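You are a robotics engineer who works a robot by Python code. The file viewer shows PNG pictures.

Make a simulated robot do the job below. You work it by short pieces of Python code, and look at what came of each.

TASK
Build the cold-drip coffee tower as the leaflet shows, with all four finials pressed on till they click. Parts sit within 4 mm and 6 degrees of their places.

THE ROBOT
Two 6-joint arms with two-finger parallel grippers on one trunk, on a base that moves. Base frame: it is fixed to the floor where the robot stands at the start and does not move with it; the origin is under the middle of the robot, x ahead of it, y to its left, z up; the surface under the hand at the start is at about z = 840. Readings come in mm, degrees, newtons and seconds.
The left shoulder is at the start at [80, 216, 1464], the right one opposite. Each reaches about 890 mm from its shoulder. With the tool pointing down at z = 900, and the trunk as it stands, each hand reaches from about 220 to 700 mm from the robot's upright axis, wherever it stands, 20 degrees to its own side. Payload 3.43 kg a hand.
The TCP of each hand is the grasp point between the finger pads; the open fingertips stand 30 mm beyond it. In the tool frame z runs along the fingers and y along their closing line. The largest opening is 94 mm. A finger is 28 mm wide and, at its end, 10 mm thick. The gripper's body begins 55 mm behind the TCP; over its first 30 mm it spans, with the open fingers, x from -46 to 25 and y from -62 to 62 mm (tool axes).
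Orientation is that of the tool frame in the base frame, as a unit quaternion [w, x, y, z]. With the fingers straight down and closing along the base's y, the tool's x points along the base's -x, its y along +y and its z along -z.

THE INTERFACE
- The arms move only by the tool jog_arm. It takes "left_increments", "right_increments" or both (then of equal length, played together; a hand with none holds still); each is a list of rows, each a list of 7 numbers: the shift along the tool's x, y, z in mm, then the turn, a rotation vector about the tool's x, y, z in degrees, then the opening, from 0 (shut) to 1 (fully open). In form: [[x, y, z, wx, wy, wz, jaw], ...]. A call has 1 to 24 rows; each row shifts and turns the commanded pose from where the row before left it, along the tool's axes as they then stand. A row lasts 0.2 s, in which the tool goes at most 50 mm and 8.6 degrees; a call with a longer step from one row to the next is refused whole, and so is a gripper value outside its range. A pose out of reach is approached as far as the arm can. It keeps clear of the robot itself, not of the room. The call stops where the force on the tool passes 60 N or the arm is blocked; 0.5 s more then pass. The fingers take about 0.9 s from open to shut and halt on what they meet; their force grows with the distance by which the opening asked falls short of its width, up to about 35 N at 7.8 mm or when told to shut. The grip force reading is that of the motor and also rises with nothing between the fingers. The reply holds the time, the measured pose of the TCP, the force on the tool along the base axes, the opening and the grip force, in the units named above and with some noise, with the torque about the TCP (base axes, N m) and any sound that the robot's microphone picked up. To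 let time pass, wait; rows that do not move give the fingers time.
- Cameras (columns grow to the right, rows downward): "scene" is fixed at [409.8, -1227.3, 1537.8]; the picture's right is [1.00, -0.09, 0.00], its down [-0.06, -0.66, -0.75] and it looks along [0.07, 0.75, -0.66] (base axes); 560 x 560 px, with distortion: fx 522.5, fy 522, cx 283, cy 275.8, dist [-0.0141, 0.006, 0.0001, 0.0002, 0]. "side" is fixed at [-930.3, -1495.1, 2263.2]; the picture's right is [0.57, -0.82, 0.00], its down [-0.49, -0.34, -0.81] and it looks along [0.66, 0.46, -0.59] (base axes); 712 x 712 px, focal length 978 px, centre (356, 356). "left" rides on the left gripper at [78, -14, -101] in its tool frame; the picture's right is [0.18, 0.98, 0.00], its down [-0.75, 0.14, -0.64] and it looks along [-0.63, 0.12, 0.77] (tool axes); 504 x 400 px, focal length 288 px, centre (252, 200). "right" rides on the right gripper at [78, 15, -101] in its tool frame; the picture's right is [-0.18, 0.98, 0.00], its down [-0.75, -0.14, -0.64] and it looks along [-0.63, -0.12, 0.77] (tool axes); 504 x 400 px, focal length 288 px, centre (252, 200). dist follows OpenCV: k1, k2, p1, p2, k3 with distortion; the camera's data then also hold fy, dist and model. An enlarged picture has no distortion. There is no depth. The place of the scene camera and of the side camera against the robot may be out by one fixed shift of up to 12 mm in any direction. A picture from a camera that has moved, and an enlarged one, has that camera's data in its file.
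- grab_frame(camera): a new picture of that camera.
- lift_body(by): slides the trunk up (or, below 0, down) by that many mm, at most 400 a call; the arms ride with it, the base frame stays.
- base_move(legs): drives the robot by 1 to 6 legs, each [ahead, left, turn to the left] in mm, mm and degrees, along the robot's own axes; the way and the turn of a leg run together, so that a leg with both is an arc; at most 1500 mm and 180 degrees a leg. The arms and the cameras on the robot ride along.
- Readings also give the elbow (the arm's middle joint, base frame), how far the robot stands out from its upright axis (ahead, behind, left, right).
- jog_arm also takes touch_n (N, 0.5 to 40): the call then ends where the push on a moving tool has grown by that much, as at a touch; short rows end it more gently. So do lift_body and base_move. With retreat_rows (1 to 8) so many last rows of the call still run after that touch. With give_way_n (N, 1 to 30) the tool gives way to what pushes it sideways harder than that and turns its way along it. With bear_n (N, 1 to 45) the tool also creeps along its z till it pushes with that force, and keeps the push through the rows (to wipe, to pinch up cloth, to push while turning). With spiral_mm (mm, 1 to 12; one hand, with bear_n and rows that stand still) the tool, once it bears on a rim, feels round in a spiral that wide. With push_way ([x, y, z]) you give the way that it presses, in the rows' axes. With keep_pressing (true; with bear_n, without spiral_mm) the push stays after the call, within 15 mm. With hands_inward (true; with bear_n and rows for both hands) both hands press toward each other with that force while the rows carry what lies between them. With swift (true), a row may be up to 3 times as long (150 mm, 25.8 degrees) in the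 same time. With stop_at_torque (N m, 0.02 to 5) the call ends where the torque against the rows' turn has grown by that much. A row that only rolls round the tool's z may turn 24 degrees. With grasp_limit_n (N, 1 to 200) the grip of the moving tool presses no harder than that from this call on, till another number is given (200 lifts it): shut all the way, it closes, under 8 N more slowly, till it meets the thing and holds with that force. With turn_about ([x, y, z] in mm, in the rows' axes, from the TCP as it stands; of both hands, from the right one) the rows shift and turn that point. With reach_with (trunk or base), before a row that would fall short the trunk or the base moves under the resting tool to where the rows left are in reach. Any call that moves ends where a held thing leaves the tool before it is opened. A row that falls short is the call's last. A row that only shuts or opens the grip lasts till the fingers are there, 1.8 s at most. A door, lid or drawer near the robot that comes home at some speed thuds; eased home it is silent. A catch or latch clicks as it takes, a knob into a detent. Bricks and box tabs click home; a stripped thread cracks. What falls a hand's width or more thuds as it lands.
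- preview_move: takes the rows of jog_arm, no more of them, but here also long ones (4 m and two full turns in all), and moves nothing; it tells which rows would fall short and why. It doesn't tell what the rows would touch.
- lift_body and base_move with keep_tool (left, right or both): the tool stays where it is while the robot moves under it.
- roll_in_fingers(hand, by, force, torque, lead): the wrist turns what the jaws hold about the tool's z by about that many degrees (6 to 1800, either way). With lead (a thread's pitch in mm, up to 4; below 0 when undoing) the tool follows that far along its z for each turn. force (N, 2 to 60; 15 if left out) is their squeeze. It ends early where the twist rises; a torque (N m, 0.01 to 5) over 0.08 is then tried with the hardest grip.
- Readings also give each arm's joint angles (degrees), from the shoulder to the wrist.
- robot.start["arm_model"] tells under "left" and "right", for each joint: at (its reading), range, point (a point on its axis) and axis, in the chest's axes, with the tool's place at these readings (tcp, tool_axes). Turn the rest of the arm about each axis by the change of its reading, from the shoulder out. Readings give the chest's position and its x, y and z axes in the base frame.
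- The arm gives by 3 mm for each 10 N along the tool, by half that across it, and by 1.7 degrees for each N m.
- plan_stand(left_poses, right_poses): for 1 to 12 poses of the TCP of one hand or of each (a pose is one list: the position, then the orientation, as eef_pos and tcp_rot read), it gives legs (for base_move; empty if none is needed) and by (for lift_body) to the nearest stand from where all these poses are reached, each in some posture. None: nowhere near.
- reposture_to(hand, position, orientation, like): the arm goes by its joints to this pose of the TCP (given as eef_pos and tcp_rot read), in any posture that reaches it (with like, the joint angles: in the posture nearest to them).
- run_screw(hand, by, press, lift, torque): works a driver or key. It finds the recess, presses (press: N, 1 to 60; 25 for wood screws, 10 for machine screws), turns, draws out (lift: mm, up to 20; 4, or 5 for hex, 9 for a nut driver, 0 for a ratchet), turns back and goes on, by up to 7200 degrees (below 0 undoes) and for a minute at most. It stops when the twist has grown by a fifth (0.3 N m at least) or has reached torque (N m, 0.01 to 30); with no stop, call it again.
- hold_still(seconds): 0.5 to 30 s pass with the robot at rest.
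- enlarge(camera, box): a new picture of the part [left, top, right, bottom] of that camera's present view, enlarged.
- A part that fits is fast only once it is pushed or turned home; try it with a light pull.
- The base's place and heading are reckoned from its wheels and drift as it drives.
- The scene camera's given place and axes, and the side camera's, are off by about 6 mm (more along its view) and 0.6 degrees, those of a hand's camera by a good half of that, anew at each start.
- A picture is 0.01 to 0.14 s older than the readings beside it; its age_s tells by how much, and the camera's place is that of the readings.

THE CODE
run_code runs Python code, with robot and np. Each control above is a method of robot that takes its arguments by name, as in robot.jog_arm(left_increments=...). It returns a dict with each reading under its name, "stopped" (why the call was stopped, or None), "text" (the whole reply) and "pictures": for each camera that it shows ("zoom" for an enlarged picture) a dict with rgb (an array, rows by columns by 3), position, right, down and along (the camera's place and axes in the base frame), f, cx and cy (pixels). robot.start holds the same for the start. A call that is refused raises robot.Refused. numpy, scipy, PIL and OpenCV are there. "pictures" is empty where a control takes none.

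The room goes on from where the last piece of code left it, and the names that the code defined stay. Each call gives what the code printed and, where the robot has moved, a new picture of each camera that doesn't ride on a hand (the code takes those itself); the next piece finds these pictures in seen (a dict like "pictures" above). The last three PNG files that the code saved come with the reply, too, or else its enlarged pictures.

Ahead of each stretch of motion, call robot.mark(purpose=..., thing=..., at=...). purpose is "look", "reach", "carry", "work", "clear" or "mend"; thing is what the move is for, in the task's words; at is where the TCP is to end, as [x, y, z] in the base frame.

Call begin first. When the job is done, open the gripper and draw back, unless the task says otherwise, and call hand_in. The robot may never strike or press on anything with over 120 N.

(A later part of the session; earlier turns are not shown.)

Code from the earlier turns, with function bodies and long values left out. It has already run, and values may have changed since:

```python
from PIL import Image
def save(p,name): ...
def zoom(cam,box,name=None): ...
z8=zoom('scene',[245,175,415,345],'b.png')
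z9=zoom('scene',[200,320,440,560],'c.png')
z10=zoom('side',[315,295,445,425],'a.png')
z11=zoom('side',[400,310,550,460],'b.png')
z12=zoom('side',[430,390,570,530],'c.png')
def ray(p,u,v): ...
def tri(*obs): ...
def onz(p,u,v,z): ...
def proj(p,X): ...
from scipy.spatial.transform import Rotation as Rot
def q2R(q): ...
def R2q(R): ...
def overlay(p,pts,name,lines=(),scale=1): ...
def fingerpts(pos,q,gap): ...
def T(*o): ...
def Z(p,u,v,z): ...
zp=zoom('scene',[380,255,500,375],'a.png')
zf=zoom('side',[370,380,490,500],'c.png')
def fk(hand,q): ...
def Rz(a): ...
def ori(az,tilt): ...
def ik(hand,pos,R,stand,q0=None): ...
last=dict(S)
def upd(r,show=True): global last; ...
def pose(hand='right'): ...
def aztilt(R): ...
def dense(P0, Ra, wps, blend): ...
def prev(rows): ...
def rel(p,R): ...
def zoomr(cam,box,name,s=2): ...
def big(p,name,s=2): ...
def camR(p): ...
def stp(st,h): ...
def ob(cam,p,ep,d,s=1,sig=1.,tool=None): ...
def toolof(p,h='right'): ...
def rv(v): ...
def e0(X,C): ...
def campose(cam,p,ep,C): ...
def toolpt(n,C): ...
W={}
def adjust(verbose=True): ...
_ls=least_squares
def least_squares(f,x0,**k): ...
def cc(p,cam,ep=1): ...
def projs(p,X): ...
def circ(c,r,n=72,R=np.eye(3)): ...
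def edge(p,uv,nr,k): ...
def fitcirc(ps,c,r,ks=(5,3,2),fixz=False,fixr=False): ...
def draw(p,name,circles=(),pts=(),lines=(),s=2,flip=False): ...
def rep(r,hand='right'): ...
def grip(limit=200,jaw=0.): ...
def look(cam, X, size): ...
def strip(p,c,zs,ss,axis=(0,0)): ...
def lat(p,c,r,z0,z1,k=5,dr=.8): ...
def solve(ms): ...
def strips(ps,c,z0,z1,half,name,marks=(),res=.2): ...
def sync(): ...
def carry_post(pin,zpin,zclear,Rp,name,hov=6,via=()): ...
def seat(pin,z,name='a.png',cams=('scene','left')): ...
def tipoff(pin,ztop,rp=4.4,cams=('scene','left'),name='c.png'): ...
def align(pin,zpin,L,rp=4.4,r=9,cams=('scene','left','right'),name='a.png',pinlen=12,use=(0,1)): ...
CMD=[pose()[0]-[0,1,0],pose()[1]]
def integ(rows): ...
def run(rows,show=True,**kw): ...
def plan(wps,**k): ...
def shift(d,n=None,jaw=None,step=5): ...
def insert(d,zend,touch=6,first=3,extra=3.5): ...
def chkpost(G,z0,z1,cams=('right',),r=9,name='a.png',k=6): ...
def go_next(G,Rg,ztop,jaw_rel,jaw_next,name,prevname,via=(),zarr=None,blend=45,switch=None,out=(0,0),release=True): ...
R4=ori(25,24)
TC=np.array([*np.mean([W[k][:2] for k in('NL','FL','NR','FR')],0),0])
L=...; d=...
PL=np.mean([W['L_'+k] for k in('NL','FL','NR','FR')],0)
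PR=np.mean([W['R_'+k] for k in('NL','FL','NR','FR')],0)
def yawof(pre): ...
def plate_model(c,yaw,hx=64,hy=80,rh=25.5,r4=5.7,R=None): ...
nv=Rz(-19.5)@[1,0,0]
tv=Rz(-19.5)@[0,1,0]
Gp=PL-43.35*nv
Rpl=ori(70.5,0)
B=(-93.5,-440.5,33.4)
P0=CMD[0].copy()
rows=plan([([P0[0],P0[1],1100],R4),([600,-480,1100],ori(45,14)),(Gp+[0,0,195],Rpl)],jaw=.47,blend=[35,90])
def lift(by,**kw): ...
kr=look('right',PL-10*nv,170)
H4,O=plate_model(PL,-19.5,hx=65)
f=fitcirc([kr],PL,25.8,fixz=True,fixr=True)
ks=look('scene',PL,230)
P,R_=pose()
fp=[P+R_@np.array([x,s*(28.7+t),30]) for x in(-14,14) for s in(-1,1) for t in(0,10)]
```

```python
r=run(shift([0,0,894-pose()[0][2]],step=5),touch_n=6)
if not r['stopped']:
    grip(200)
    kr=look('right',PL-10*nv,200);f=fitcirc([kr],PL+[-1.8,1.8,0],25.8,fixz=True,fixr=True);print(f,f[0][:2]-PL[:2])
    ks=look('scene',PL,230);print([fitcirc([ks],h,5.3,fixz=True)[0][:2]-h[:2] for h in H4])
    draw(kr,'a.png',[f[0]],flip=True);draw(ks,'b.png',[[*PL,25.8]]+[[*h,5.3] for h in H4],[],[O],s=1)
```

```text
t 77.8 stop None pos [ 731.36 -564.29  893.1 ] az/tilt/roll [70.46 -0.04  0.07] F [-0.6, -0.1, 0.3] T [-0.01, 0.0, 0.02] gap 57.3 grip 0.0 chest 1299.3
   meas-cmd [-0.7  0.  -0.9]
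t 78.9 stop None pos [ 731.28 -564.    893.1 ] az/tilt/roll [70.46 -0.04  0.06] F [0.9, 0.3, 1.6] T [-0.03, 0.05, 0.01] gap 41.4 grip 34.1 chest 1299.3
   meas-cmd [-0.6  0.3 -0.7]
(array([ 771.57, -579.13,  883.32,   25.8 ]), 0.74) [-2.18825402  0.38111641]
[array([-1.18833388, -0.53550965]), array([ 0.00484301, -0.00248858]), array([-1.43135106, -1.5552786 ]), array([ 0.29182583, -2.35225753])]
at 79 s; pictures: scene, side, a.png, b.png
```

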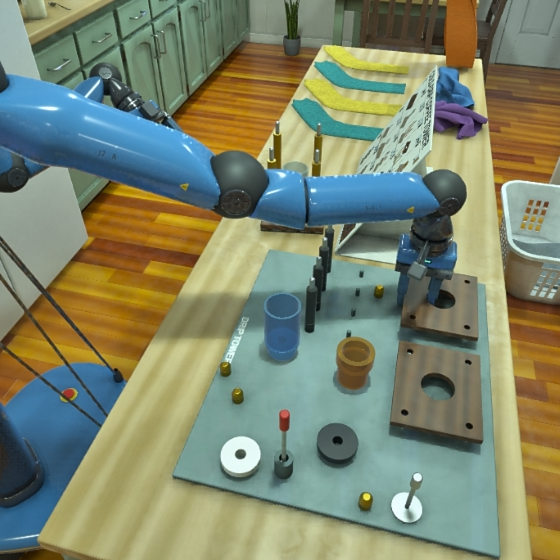

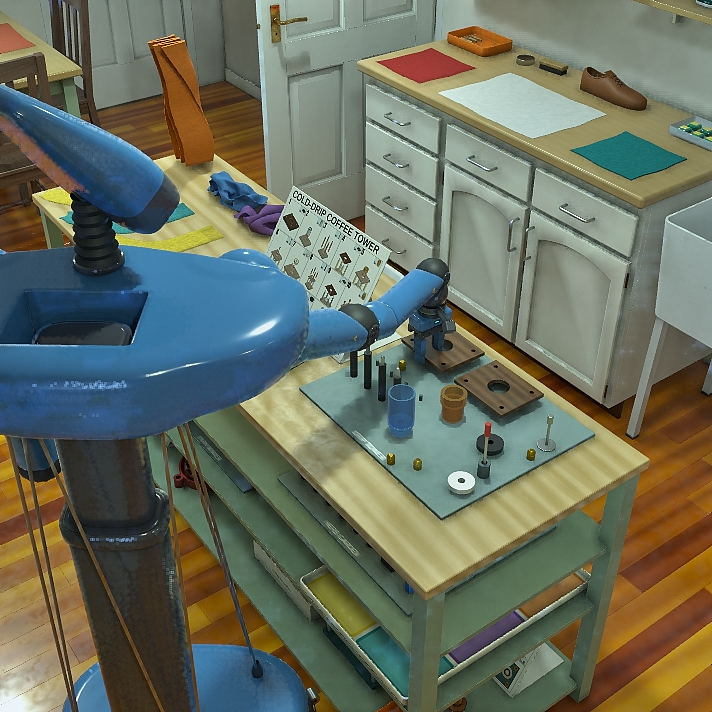

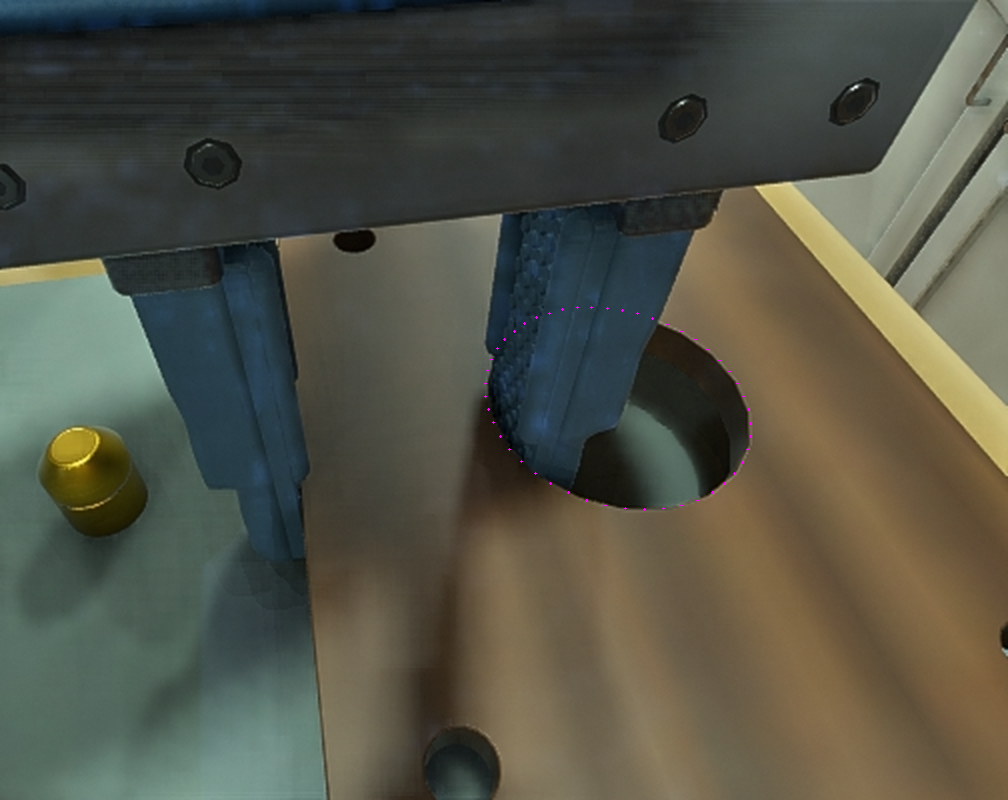

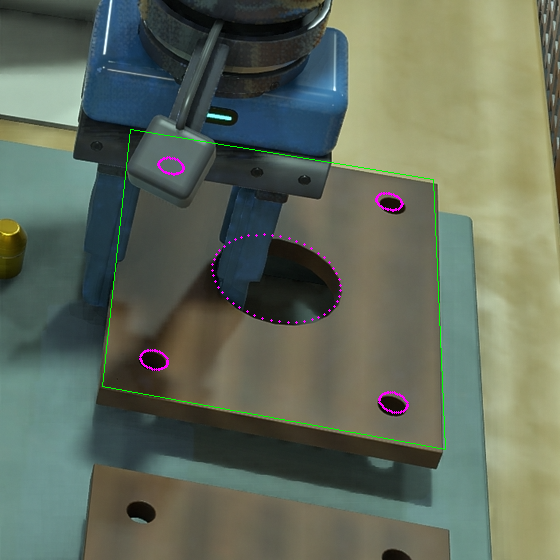

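```python
Pg,Rg_=pose()
robot.mark(purpose='carry',thing='middle shelf',at=[505,-214,1025])
lift(175)
def platefit(ps,c,R,ks=(8,5,3,2),use_edges=False,prior=None):
    # 6-dof fit of the shelf's top face (centre hole, four corner holes)
    x=np.zeros(6);c=np.array(c,float)
    loc=[(np.zeros(3),25.8)]+[(np.array([sx*46,sy*60,0.]),5.3) for sx in(-1,1) for sy in(-1,1)]
    pts=np.concatenate([circ(a,r,60 if r>10 else 24)[:-1] for a,r in loc]);tg=np.concatenate([np.diff(circ(a,r,60 if r>10 else 24),axis=0) for a,r in loc])
    cor=np.array([[-65,-80,0],[65,-80,0],[65,80,0],[-65,80,0],[-65,-80,0.]])
    for a,b in zip(cor[:-1],cor[1:]):
        pts=np.r_[pts,a+(b-a)*np.linspace(.04,.96,30)[:,None]];tg=np.r_[tg,np.tile((b-a)/100,(30,1))]
    world=lambda x,Q:c+x[:3]+Q@(rv(x[3:])@R).T
    for k in ks:
        D=[]
        for p in ps:
            uv=projs(p,world(x,pts));t=projs(p,world(x,pts+tg*.1))-uv;nr=np.stack([t[:,1],-t[:,0]],1);nr/=np.linalg.norm(nr,axis=1)[:,None]
            e,ok=edge(p,uv,nr,k);D.append((p,e,nr,ok))
        f=lambda x:np.concatenate([((projs(p,world(x,pts))-e)*nr).sum(1)[ok] for p,e,nr,ok in D]+[x*(np.array(prior) if prior is not None else .05)])
        s=_ls(f,x,loss='cauchy',f_scale=.7);x=s.x
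    Rn=rv(x[3:])@R;print('shelf centre',(c+x[:3]).round(1),'yaw/pitch/roll',Rot.from_matrix(Rn).as_euler('ZYX',degrees=True).round(2),'res',round(float(np.median(abs(s.fun))),2))
    return c+x[:3],Rn
def drawplate(p,c,R,name,**k):
    H4,O=plate_model(c,0,hx=65,R=R);draw(p,name,[[*c,25.8]]+[[*h,5.3] for h in H4],k.pop('pts',()),[O],**k)
c0=PL+[-.3,-.8,pose()[0][2]-Pg[2]]
ks,kd=look('scene',c0,230),look('side',c0,240)
cP,RP=platefit([ks,kd],c0,Rz(-20.1));drawplate(ks,cP,RP,'a.png');drawplate(kd,cP,RP,'b.png',s=1)
```

```text
t 81.7 stop None pos [ 732.19 -563.6  1067.11] az/tilt/roll [70.46 -0.05  0.23] F [-0.8, -0.6, -2.0] T [0.02, 0.05, 0.01] gap 41.4 grip 34.6 chest 1471.4
   meas-cmd [ 0.5  0.6 -1.5]
shelf centre [ 773.6 -580.  1057.3] yaw/pitch/roll [-20.47  -0.17  -0.04] res 0.25
at 82 s; pictures: scene, side, a.png, b.png
```

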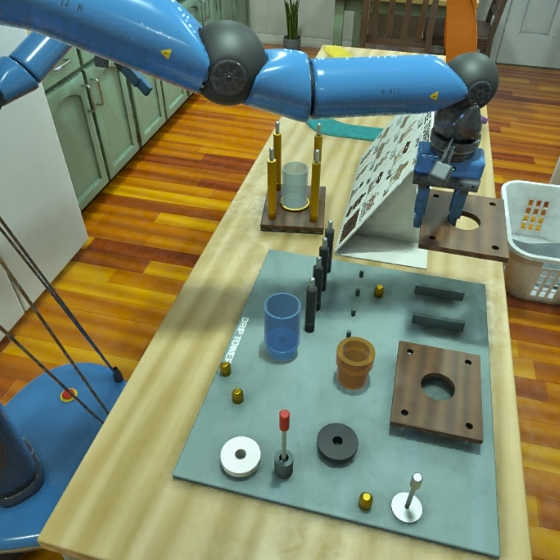

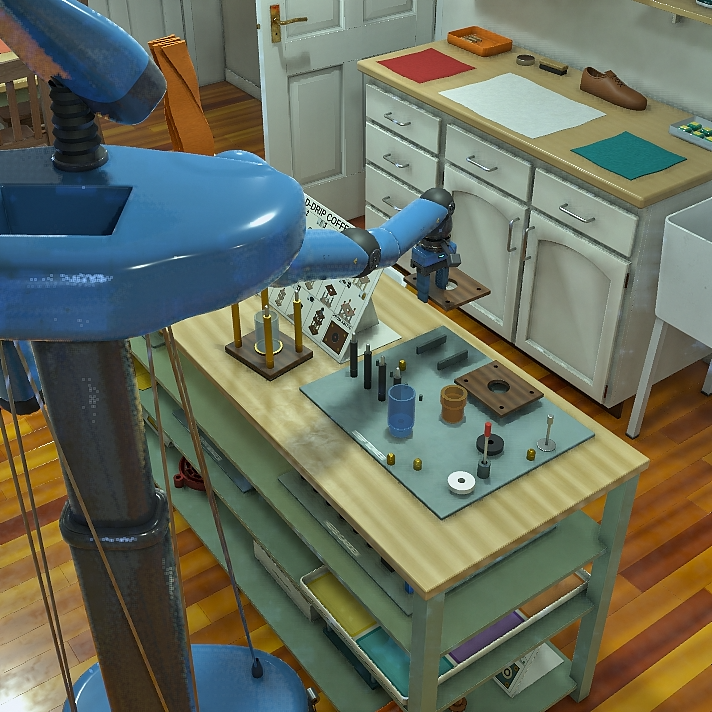

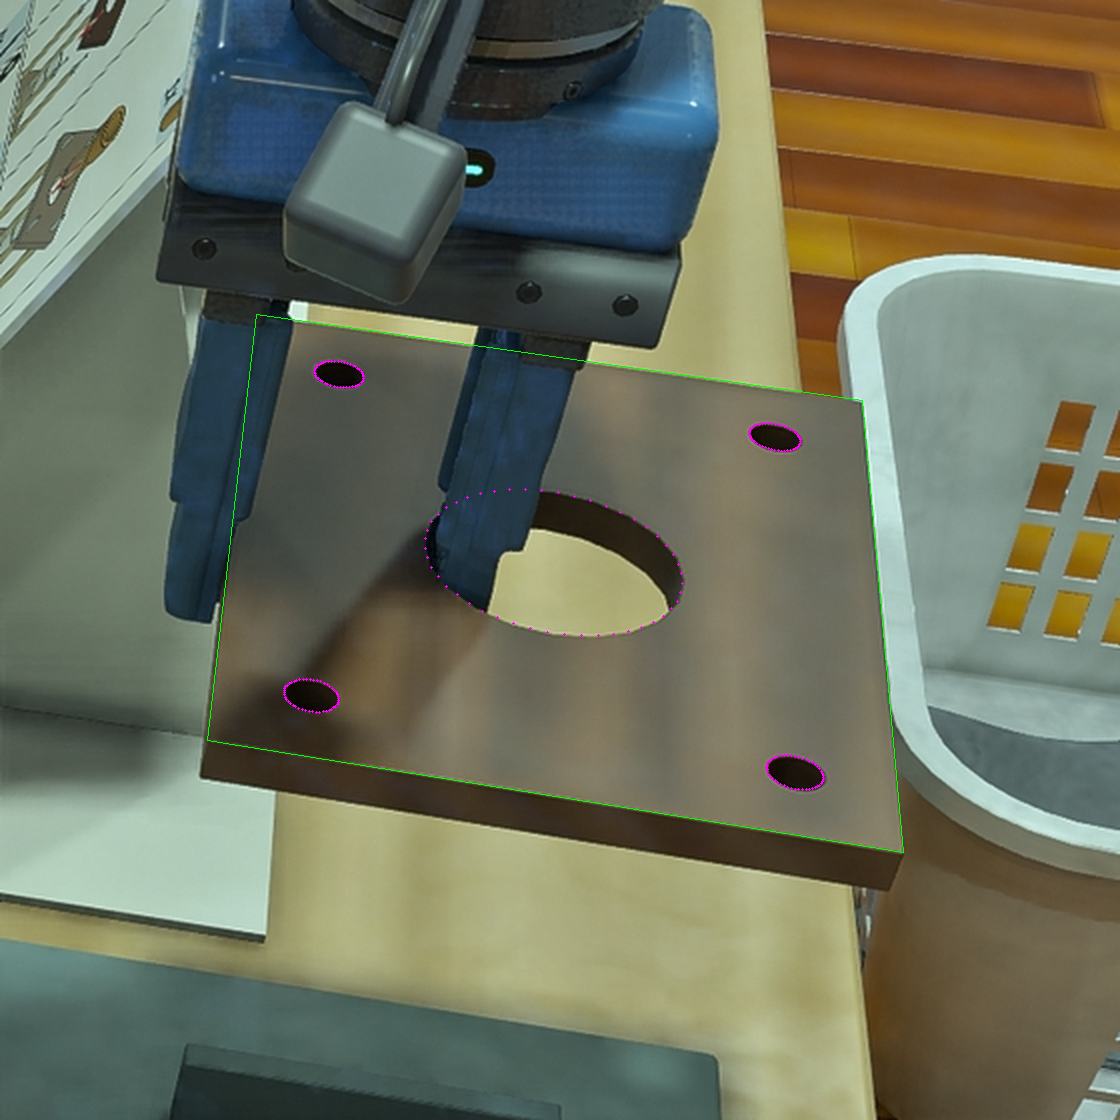

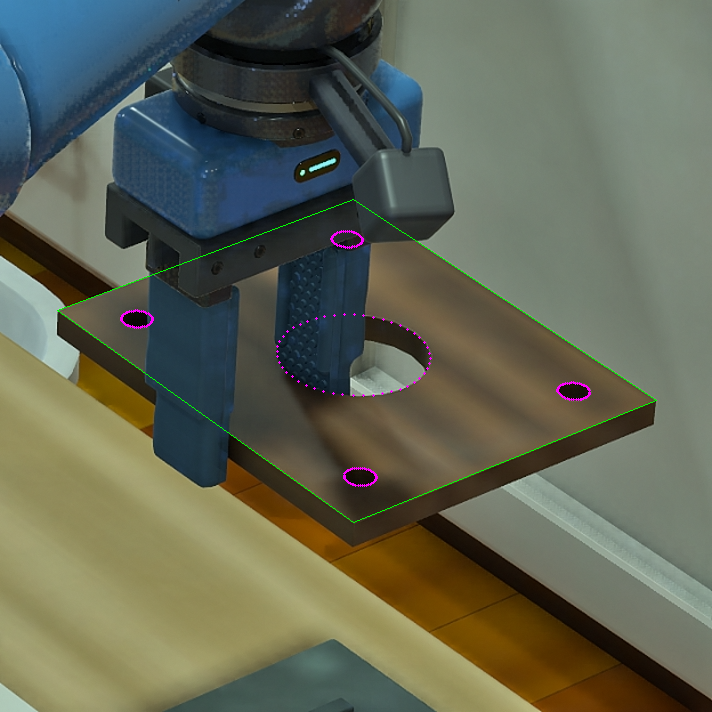

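```python
def nt(n,t,z): return n*nv+t*tv+[0,0,z]
Rpp=ori(80.4,0);tgt=np.array([504.6,-214.0,1060])
rows=plan([(nt(660,-285,1078),None),(tgt+[0,0,22],Rpp),(tgt,Rpp)],jaw=0,blend=[70,25],v=36)
if 'every row' in prev(rows):
    robot.mark(purpose='carry',thing='middle shelf',at=[504.6,-214,1024.5])
    run(rows)
    c0=np.array([*TC[:2],pose()[0][2]-9.8])
    ks,kl,kr=look('scene',c0-[0,0,15],240),look('left',c0-[0,0,15],240),cc(sync(),'right')
    cP,RP=platefit([ks],c0,Rz(-10.53),prior=[.05,.05,3,3,3,.05])
    tp=[[*W[k][:2],1033] for k in('NL','FL','FR','NR')]
    drawplate(ks,cP,RP,'a.png',pts=tp);drawplate(kl,cP,RP,'b.png',pts=tp,flip=True);drawplate(kr,cP,RP,'c.png',pts=tp,flip=True)
```

```text
17 rows: right hand would fall short: row 6, 7, 8 (row 6: joint 5 at its end (1 is at the shoulder); short by 23.0 mm and 0.0 degrees; another posture of the arm reaches the last pose; with reach_with the robot looks for a place from which the rows are in reach)
at 82 s; pictures: scene, side
```

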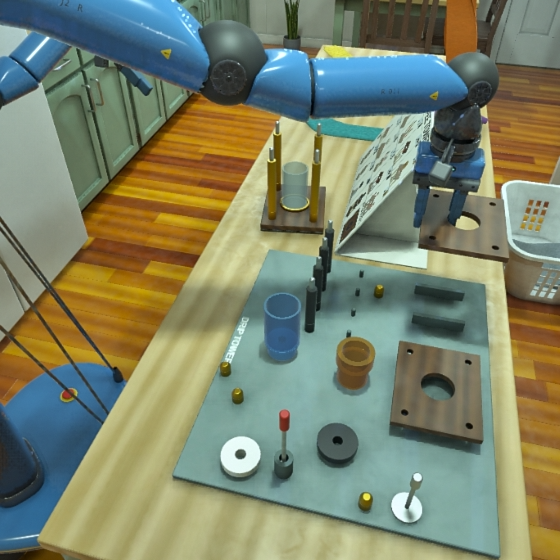

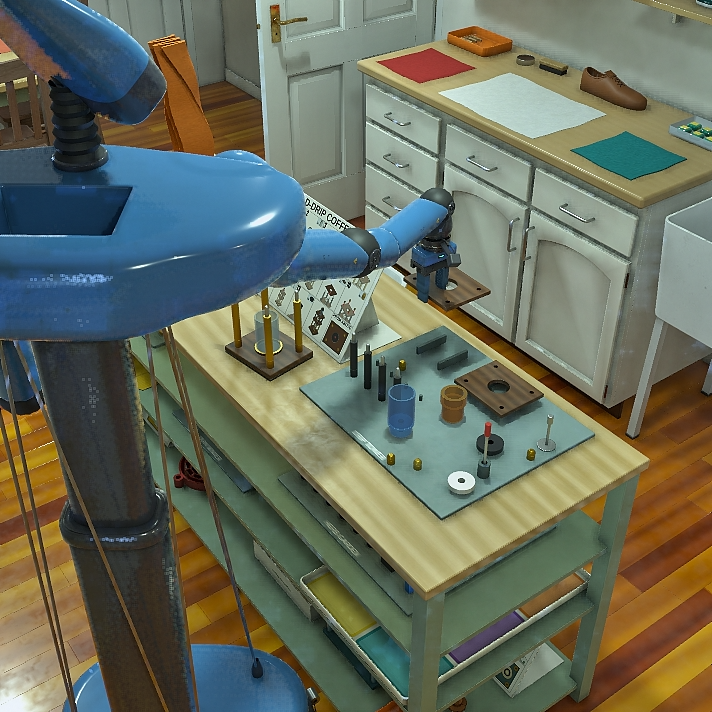

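```python
def lean(R,az,a): return Rot.from_rotvec(-np.radians(a)*(Rz(az)@[0,1,0])).as_matrix()@R
rows=plan([(nt(665,-285,1072),lean(ori(75,0),12,7)),(tgt+[0,0,20],Rpp),(tgt,Rpp)],jaw=0,blend=[70,25],v=36)
if 'every row' in prev(rows):
    robot.mark(purpose='carry',thing='middle shelf',at=[504.6,-214,1024.5])
    run(rows)
    c0=np.array([*TC[:2],pose()[0][2]-9.8])
    ks,kl,kr=look('scene',c0-[0,0,15],240),look('left',c0-[0,0,15],240),cc(sync(),'right')
    cP,RP=platefit([ks],c0,Rz(-10.53),prior=[.05,.05,3,3,3,.05])
    tp=[[*W[k][:2],1033] for k in('NL','FL','FR','NR')]
    drawplate(ks,cP,RP,'a.png',pts=tp);drawplate(kl,cP,RP,'b.png',pts=tp,flip=True);drawplate(kr,cP,RP,'c.png',pts=tp,flip=True)
```

```text
17 rows: right hand would fall short: row 9 (row 9: joint 5 at its end (1 is at the shoulder); short by 35.0 mm and 1.0 degrees; another posture of the arm reaches the last pose; with reach_with the robot looks for a place from which the rows are in reach)
at 82 s; pictures: scene, side
```

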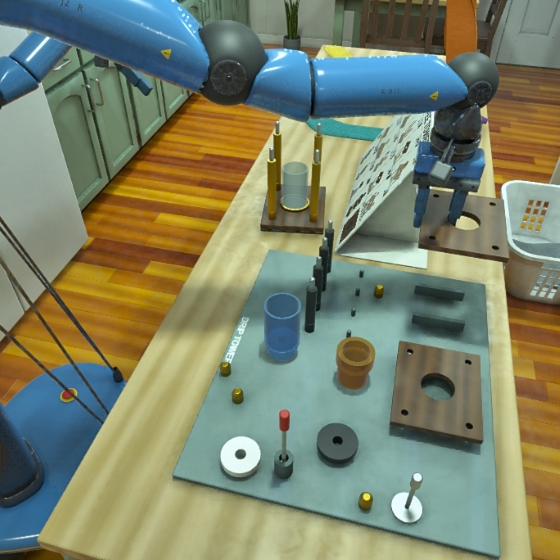

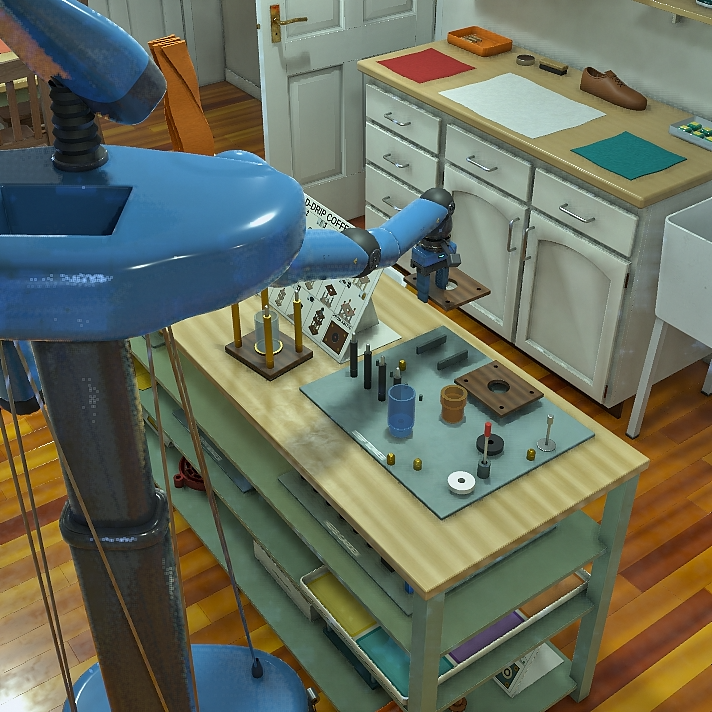

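```python
def poses_of(rows):
    P,R=CMD;out=[]
    for r_ in rows: P=P+R@np.array(r_[:3]);R=R@rv(r_[3:6]);out.append((P,R))
    return out
def wristq(rows,cz=None):
    q=last['right_joint angles'];cz=cz or last['chest position'][2];o=[]
    for P,R in poses_of(rows):
        q,e=ik('right',P,R,(*B,cz),q);o.append((int(q[5]),e))
    return o
print(wristq(rows))
rows=plan([(nt(672,-280,1068),lean(ori(75,0),12,12)),([525,-330,1076],lean(ori(78,0),30,8)),(tgt+[0,0,16],Rpp),(tgt,Rpp)],jaw=0,blend=[60,50,20],v=36)
print(wristq(rows));prev(rows)
P,R_=pose();loc=[R_.T@(q-P) for q in plate_model(cP-[0,0,10],0,hx=65,R=RP)[1][:4]]
for P,R_ in poses_of(rows):
    Q=[P+R_@l for l in loc];print(P.round(),[(int(q@nv),int(q@tv),int(q[2])) for q in Q])
```

```text
[(-94, 0.0), (-99, 0.0), (-105, 0.0), (-109, 0.0), (-112, 0.0), (-114, 0.0), (-115, 0.0), (-115, 4.0), (-115, 6.4), (-115, 6.9), (-115, 6.4), (-115, 4.6), (-115, 1.2), (-114, 0.0), (-112, 0.0), (-110, 0.0), (-109, 0.0)]
[(-94, 0.0), (-99, 0.0), (-104, 0.0), (-107, 0.0), (-109, 0.0), (-110, 0.0), (-110, 0.0), (-111, 0.0), (-112, 0.0), (-112, 0.0), (-112, 0.0), (-112, 0.0), (-113, 0.0), (-112, 0.0), (-112, 0.0), (-110, 0.0), (-109, 0.0)]
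17 rows: every row is in reach
[ 725. -561. 1067.] [(849, -367, 1046), (978, -369, 1048), (981, -209, 1048), (851, -207, 1047)]
[ 706. -554. 1067.] [(829, -366, 1045), (959, -367, 1049), (960, -207, 1051), (830, -206, 1047)]
[ 676. -542. 1067.] [(799, -365, 1043), (928, -364, 1051), (927, -204, 1056), (797, -205, 1048)]
[ 644. -529. 1068.] [(766, -364, 1042), (895, -361, 1053), (892, -202, 1061), (763, -204, 1049)]
[ 612. -517. 1068.] [(733, -362, 1040), (862, -358, 1056), (857, -199, 1066), (728, -203, 1050)]
[ 580. -503. 1068.] [(701, -359, 1038), (830, -354, 1058), (821, -195, 1071), (693, -200, 1051)]
[ 554. -481. 1069.] [(671, -347, 1037), (799, -340, 1061), (788, -182, 1077), (660, -188, 1052)]
[ 538. -450. 1070.] [(647, -324, 1039), (775, -315, 1061), (762, -157, 1076), (634, -165, 1054)]
[ 533. -417. 1072.] [(631, -294, 1041), (759, -284, 1061), (745, -125, 1076), (617, -135, 1056)]
[ 530. -382. 1073.] [(617, -263, 1043), (746, -251, 1060), (729, -93, 1076), (601, -104, 1058)]
[ 526. -348. 1075.] [(603, -232, 1045), (731, -219, 1060), (713, -61, 1075), (585, -74, 1060)]
[ 522. -314. 1076.] [(588, -202, 1047), (716, -187, 1059), (696, -29, 1072), (568, -44, 1060)]
[ 516. -280. 1076.] [(571, -173, 1050), (700, -156, 1058), (679, 1, 1067), (550, -15, 1059)]
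[ 511. -248. 1076.] [(556, -145, 1053), (684, -127, 1057), (661, 30, 1062), (533, 12, 1057)]
[ 507. -225. 1075.] [(544, -125, 1054), (673, -105, 1056), (648, 52, 1057), (520, 32, 1055)]
[ 505. -214. 1066.] [(539, -116, 1045), (668, -96, 1046), (643, 61, 1046), (514, 41, 1045)]
[ 505. -214. 1060.] [(539, -116, 1039), (667, -96, 1040), (643, 61, 1040), (514, 41, 1039)]
at 82 s; pictures: scene, side
```

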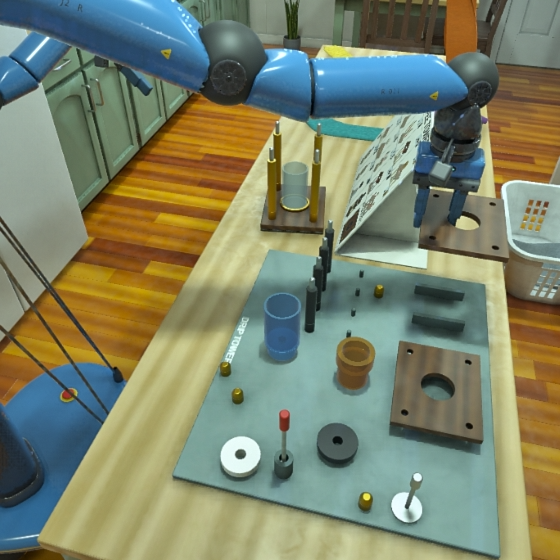

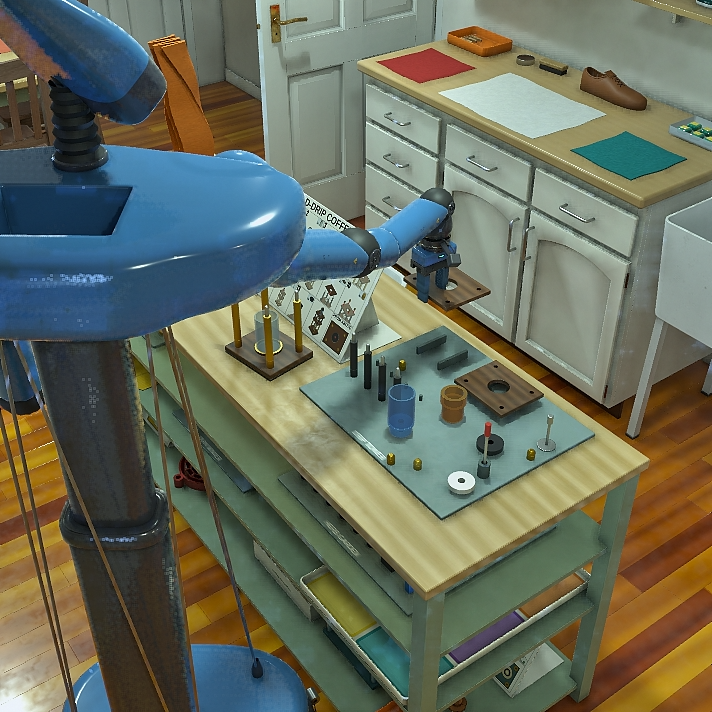

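```python
robot.mark(purpose='carry',thing='middle shelf',at=[504.6,-214,1024.5])
run(rows)
c0=np.array([*TC[:2],pose()[0][2]-9.8])
ks,kl,kr=look('scene',c0-[0,0,15],240),look('left',c0-[0,0,15],240),cc(sync(),'right')
cP,RP=platefit([ks],c0,Rz(-10.53),prior=[.05,.05,3,3,3,.05])
tp=[[*W[k][:2],1033] for k in('NL','FL','FR','NR')]
drawplate(ks,cP,RP,'a.png',pts=tp);drawplate(kl,cP,RP,'b.png',pts=tp,flip=True);drawplate(kr,cP,RP,'c.png',pts=tp,flip=True)
```

```text
t 85.4 stop None pos [ 504.91 -215.05 1060.67] az/tilt/roll [80.73 -0.04  0.2 ] F [-0.1, 0.9, -1.4] T [0.01, 0.01, 0.01] gap 41.4 grip 34.4 chest 1471.4
   meas-cmd [ 0.3 -1.   0.7]
shelf centre [ 547.4 -222.3 1049.9] yaw/pitch/roll [-10.23  -0.02  -0.2 ] res 0.25
at 85 s; pictures: scene, side, a.png, b.png, c.png
```

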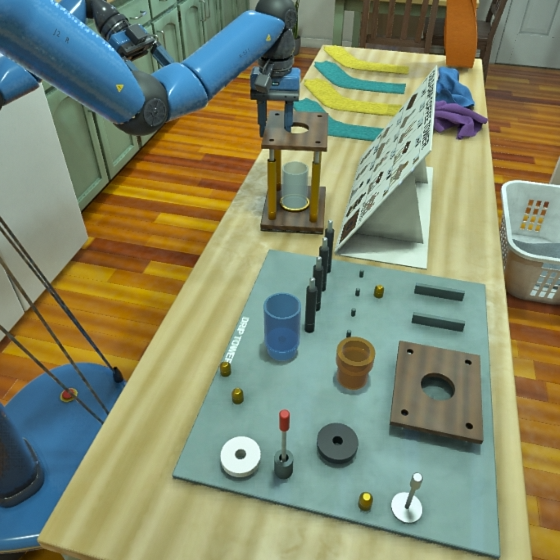

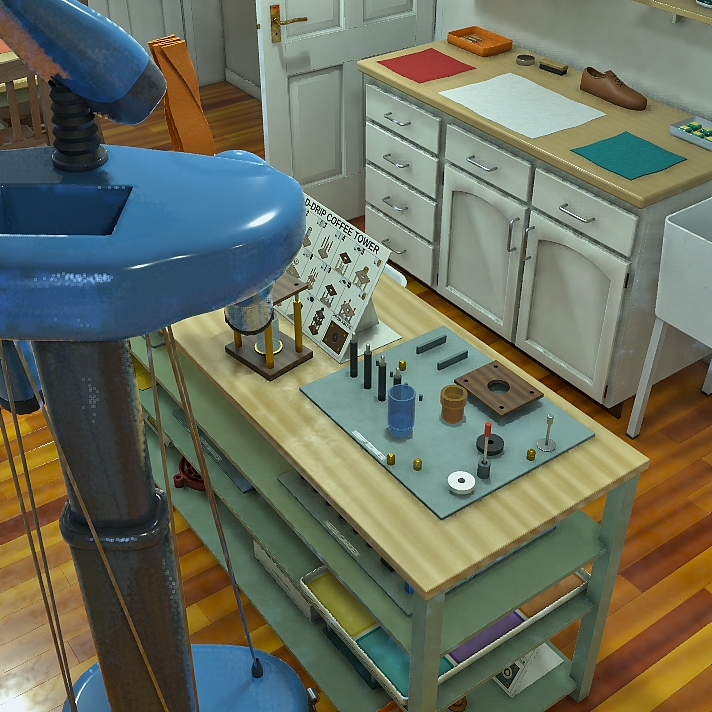

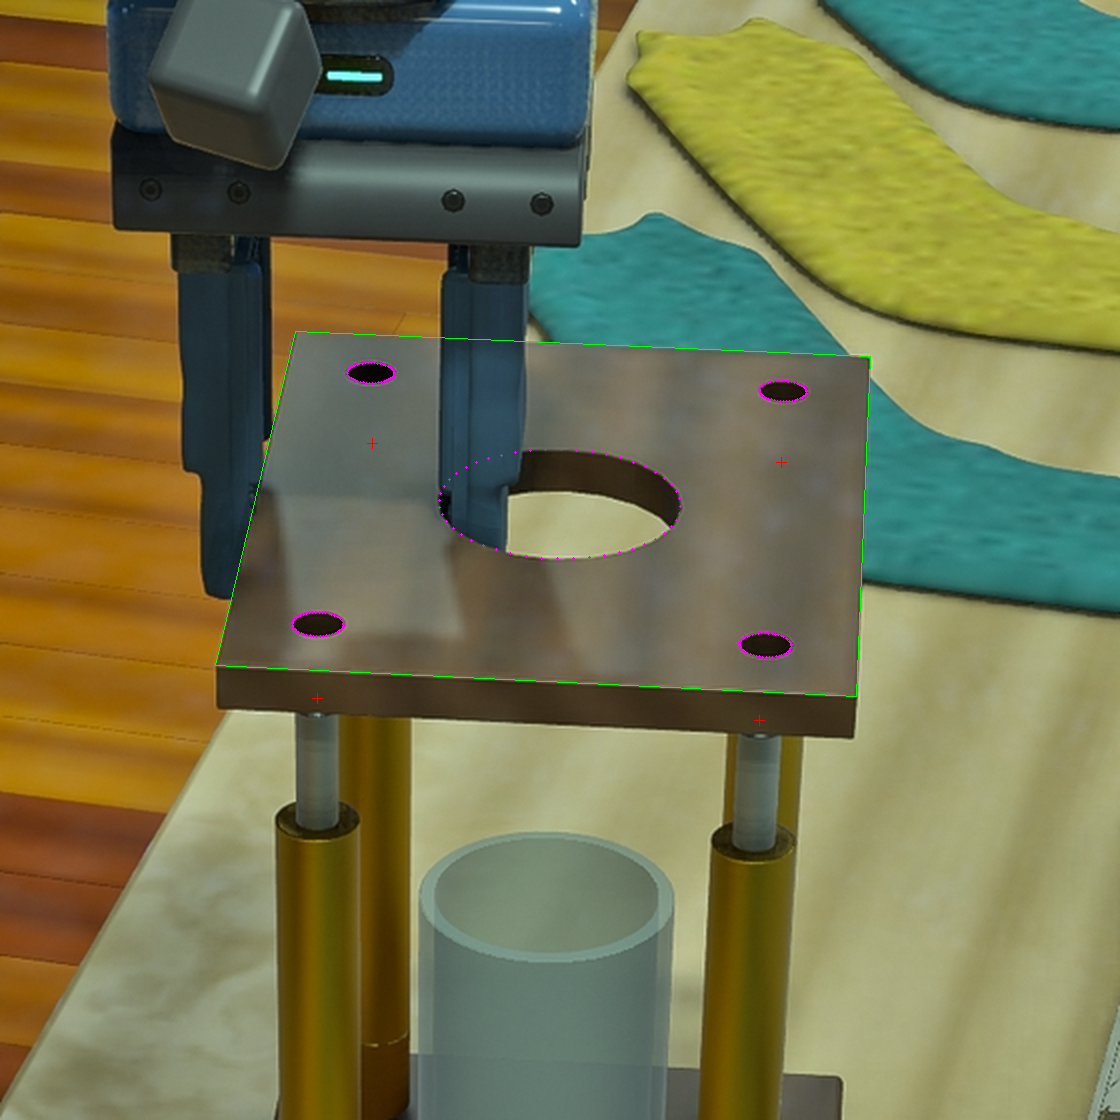

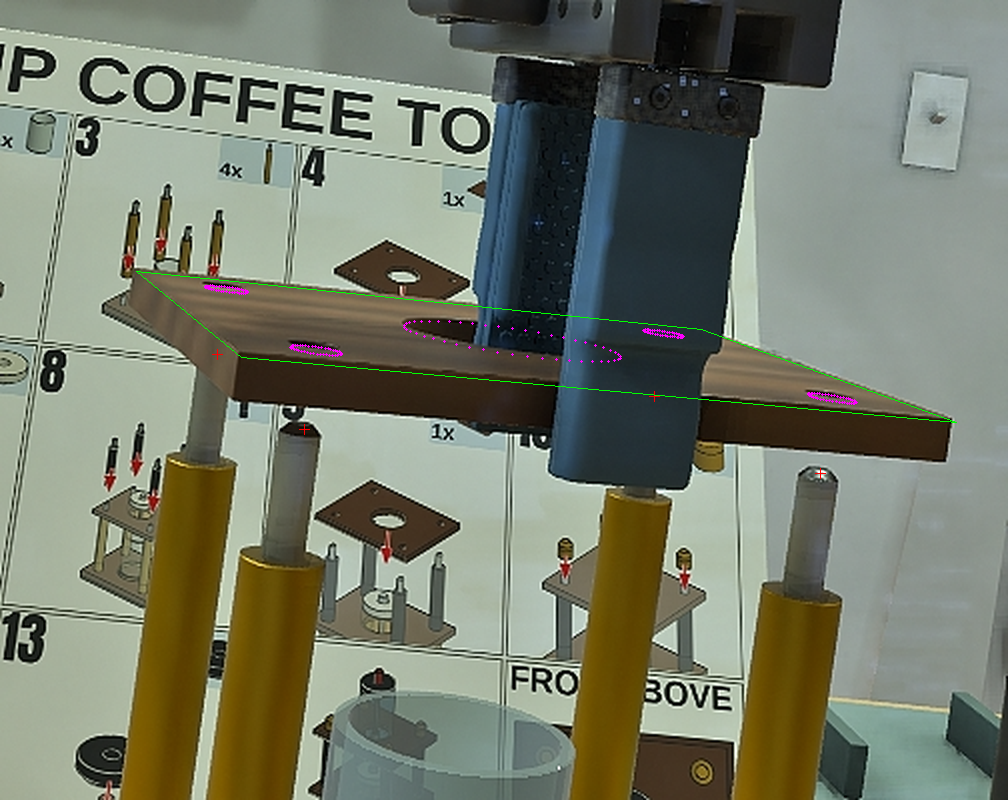

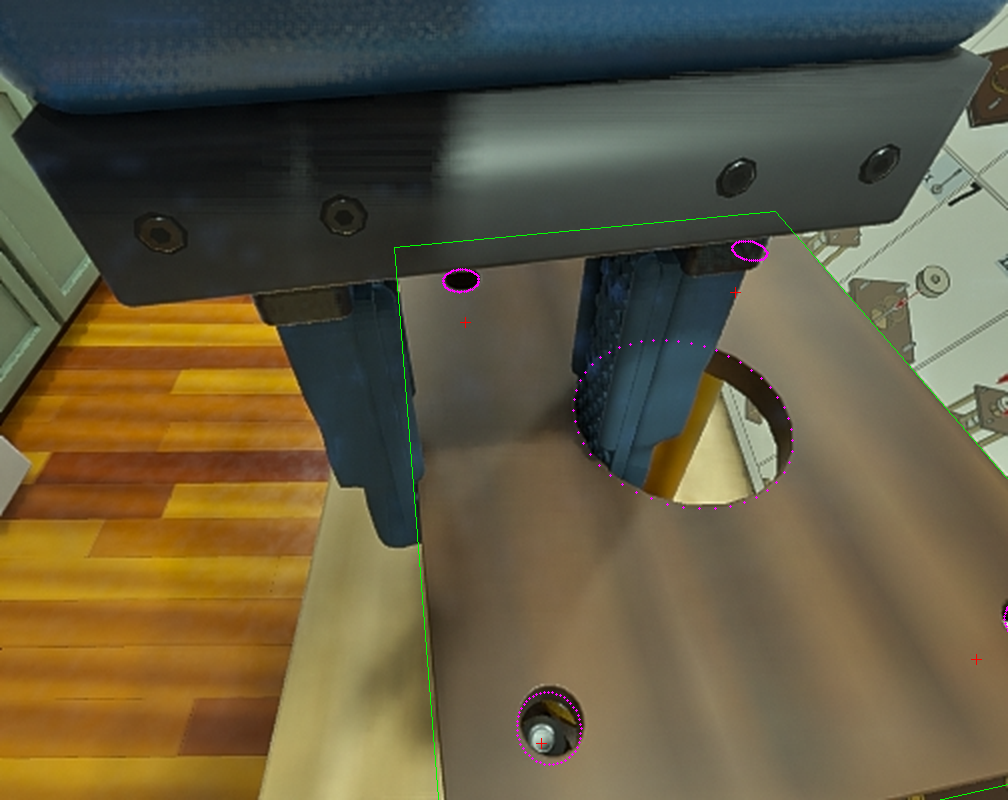

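```python
r=run(shift([0,0,-39],step=4),touch_n=6)
c0=np.array([*TC[:2],pose()[0][2]-10.3])
ks,kl=look('scene',c0-[0,0,15],240),look('left',c0-[0,0,15],240)
cP,RP=platefit([ks],c0,Rz(-10.53),prior=[.05,.05,.3,.3,.3,.05])
drawplate(ks,cP,RP,'a.png',s=1);big(kl,'b.png');Image.open('b.png').rotate(180).save('b.png')
```

```text
t 88.2 stop stopped in row 10 (right hand): the force on the tool changed by as much as was asked; the commanded pose now lies on the row's line, as far along as the tool got pos [ 504.16 -214.69 1025.86] az/tilt/roll [80.68  0.02  0.16] F [-1.0, 0.8, -0.8] T [0.06, 0.05, 0.01] gap 41.4 grip 34.9 chest 1471.4
   ["stopped in row 10 (right hand): the force on the tool changed by as much as was asked; the commanded pose now lies on the row's line, as far along as the tool got"]
   meas-cmd [-0.5 -0.4  4.7]
shelf centre [ 548.2 -224.1 1015.3] yaw/pitch/roll [-10.23  -0.12  -0.1 ] res 0.25
at 88 s; pictures: scene, side, a.png, b.png
```

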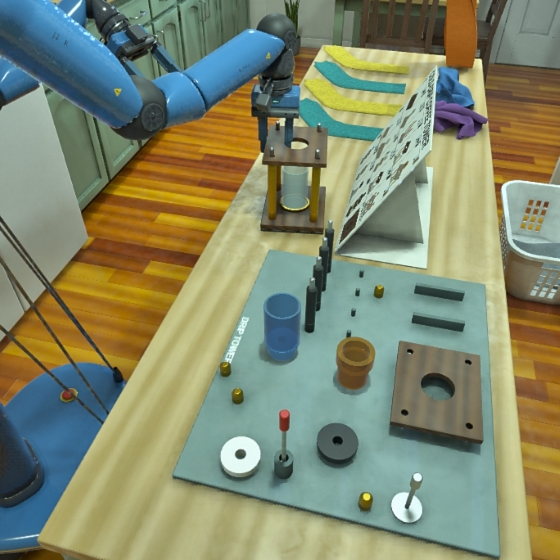

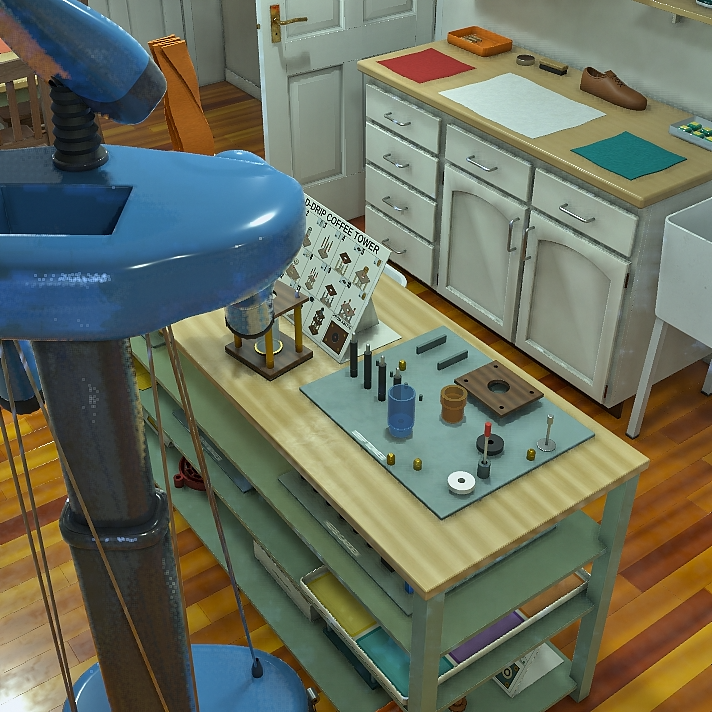

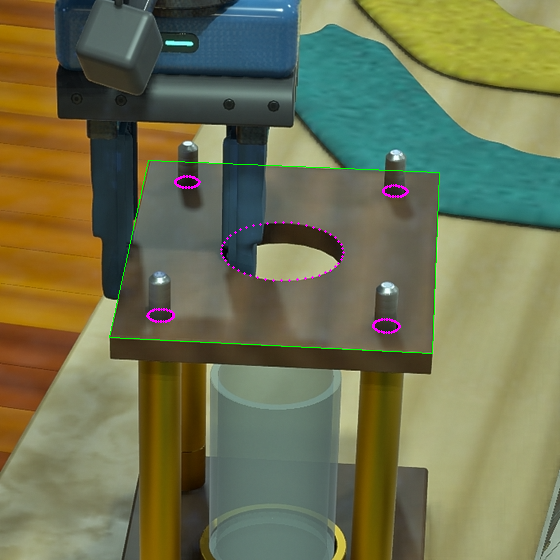

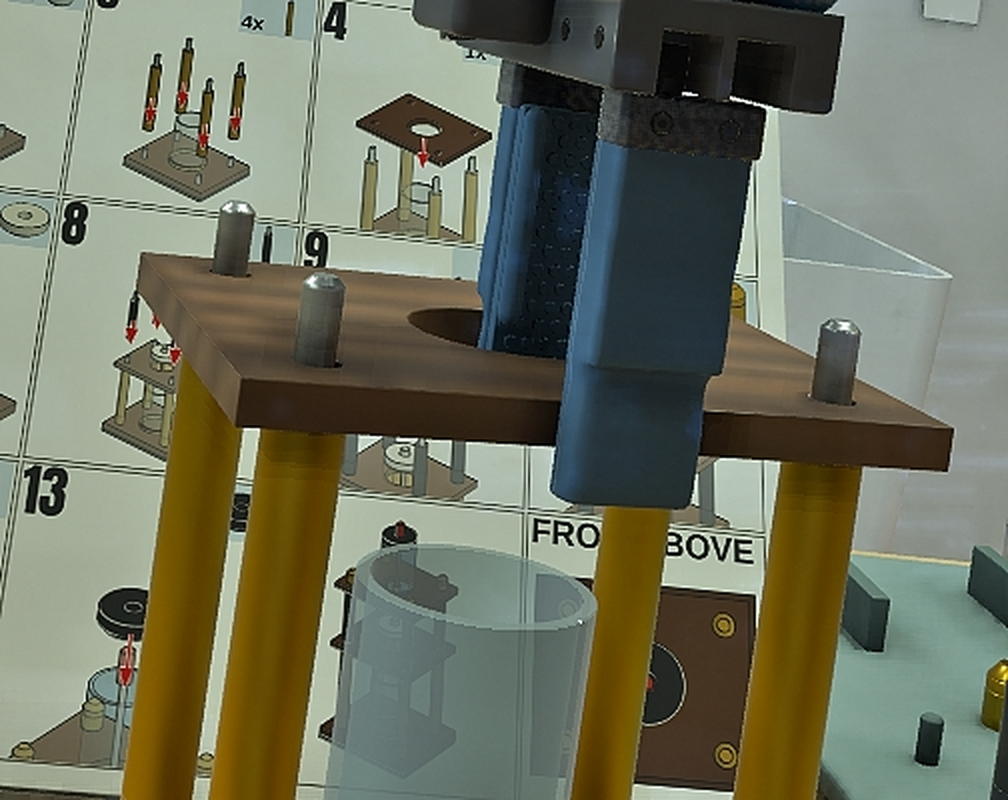

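```python
c9,c11,c12,cf,c8,c10=cc(z9,'scene'),cc(z11,'side'),cc(z12,'side'),cc(zf,'side'),cc(z8,'scene'),cc(z10,'side')
A0,e=tri((c9,362,73),(c11,256,392));print(A0,e)
ka=[look('scene',A0-[0,0,30],130),look('side',A0-[0,0,30],130)]
AO=fitcirc(ka,A0,29.5,ks=(9,5,3));AI=fitcirc(ka,A0,21,ks=(9,5,3));print('amber',AO,AI)
strips(ka,AO[0],825,950,40,'a.png',[(AO[0][3],895,922),(25,850,895)],res=.15)
F0=W['stem'].copy();kf=[look('scene',F0-[0,0,45],130),look('side',F0-[0,0,45],130)]
FD=fitcirc(kf,[*F0[:2],853],20,ks=(9,5,3));print('filter disc',FD,F0,[lat(p,F0,6,918,930,dr=1.5)[::2] for p in kf],[lat(p,F0,3,880,905,dr=1.5)[::2] for p in kf])
strips(kf,F0,830,950,30,'b.png',[(6,915,938),(20,850,855)],res=.15)
kw=[look('scene',W['white'],110),look('side',W['white'],110)]
WO=fitcirc(kw,W['white'],26,ks=(9,5,3));WI=fitcirc(kw,W['white'],7.5,ks=(9,5,3));print('white',WO,WI)
strips(kw,WO[0],815,910,35,'c.png',[(WO[0][3],857,870)],res=.15)
```

```text
[ 584.3 -718.9  921.7] [0.8, 0.8]
amber (array([ 585.29, -718.27,  920.46,   29.52]), 0.26) (array([ 585.31, -718.25,  920.83,   21.5 ]), 0.25)
filter disc (array([ 618.03, -932.3 ,  850.  ,   20.32]), 0.3) [ 615.24435653 -934.89151398  938.54695321] [(np.float64(0.6499999999999799), np.float64(6.499999999999993)), (np.float64(0.1499999999999817), np.float64(6.499999999999993))] [(np.float64(0.7999999999999794), np.float64(3.0000000000000013)), (np.float64(0.29999999999998117), np.float64(3.0000000000000013))]
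white (array([ 400.57, -846.19,  869.04,   27.99]), 0.43) (array([ 400.56, -846.19,  869.46,    7.98]), 0.48)
at 88 s; pictures: a.png, b.png, c.png
```

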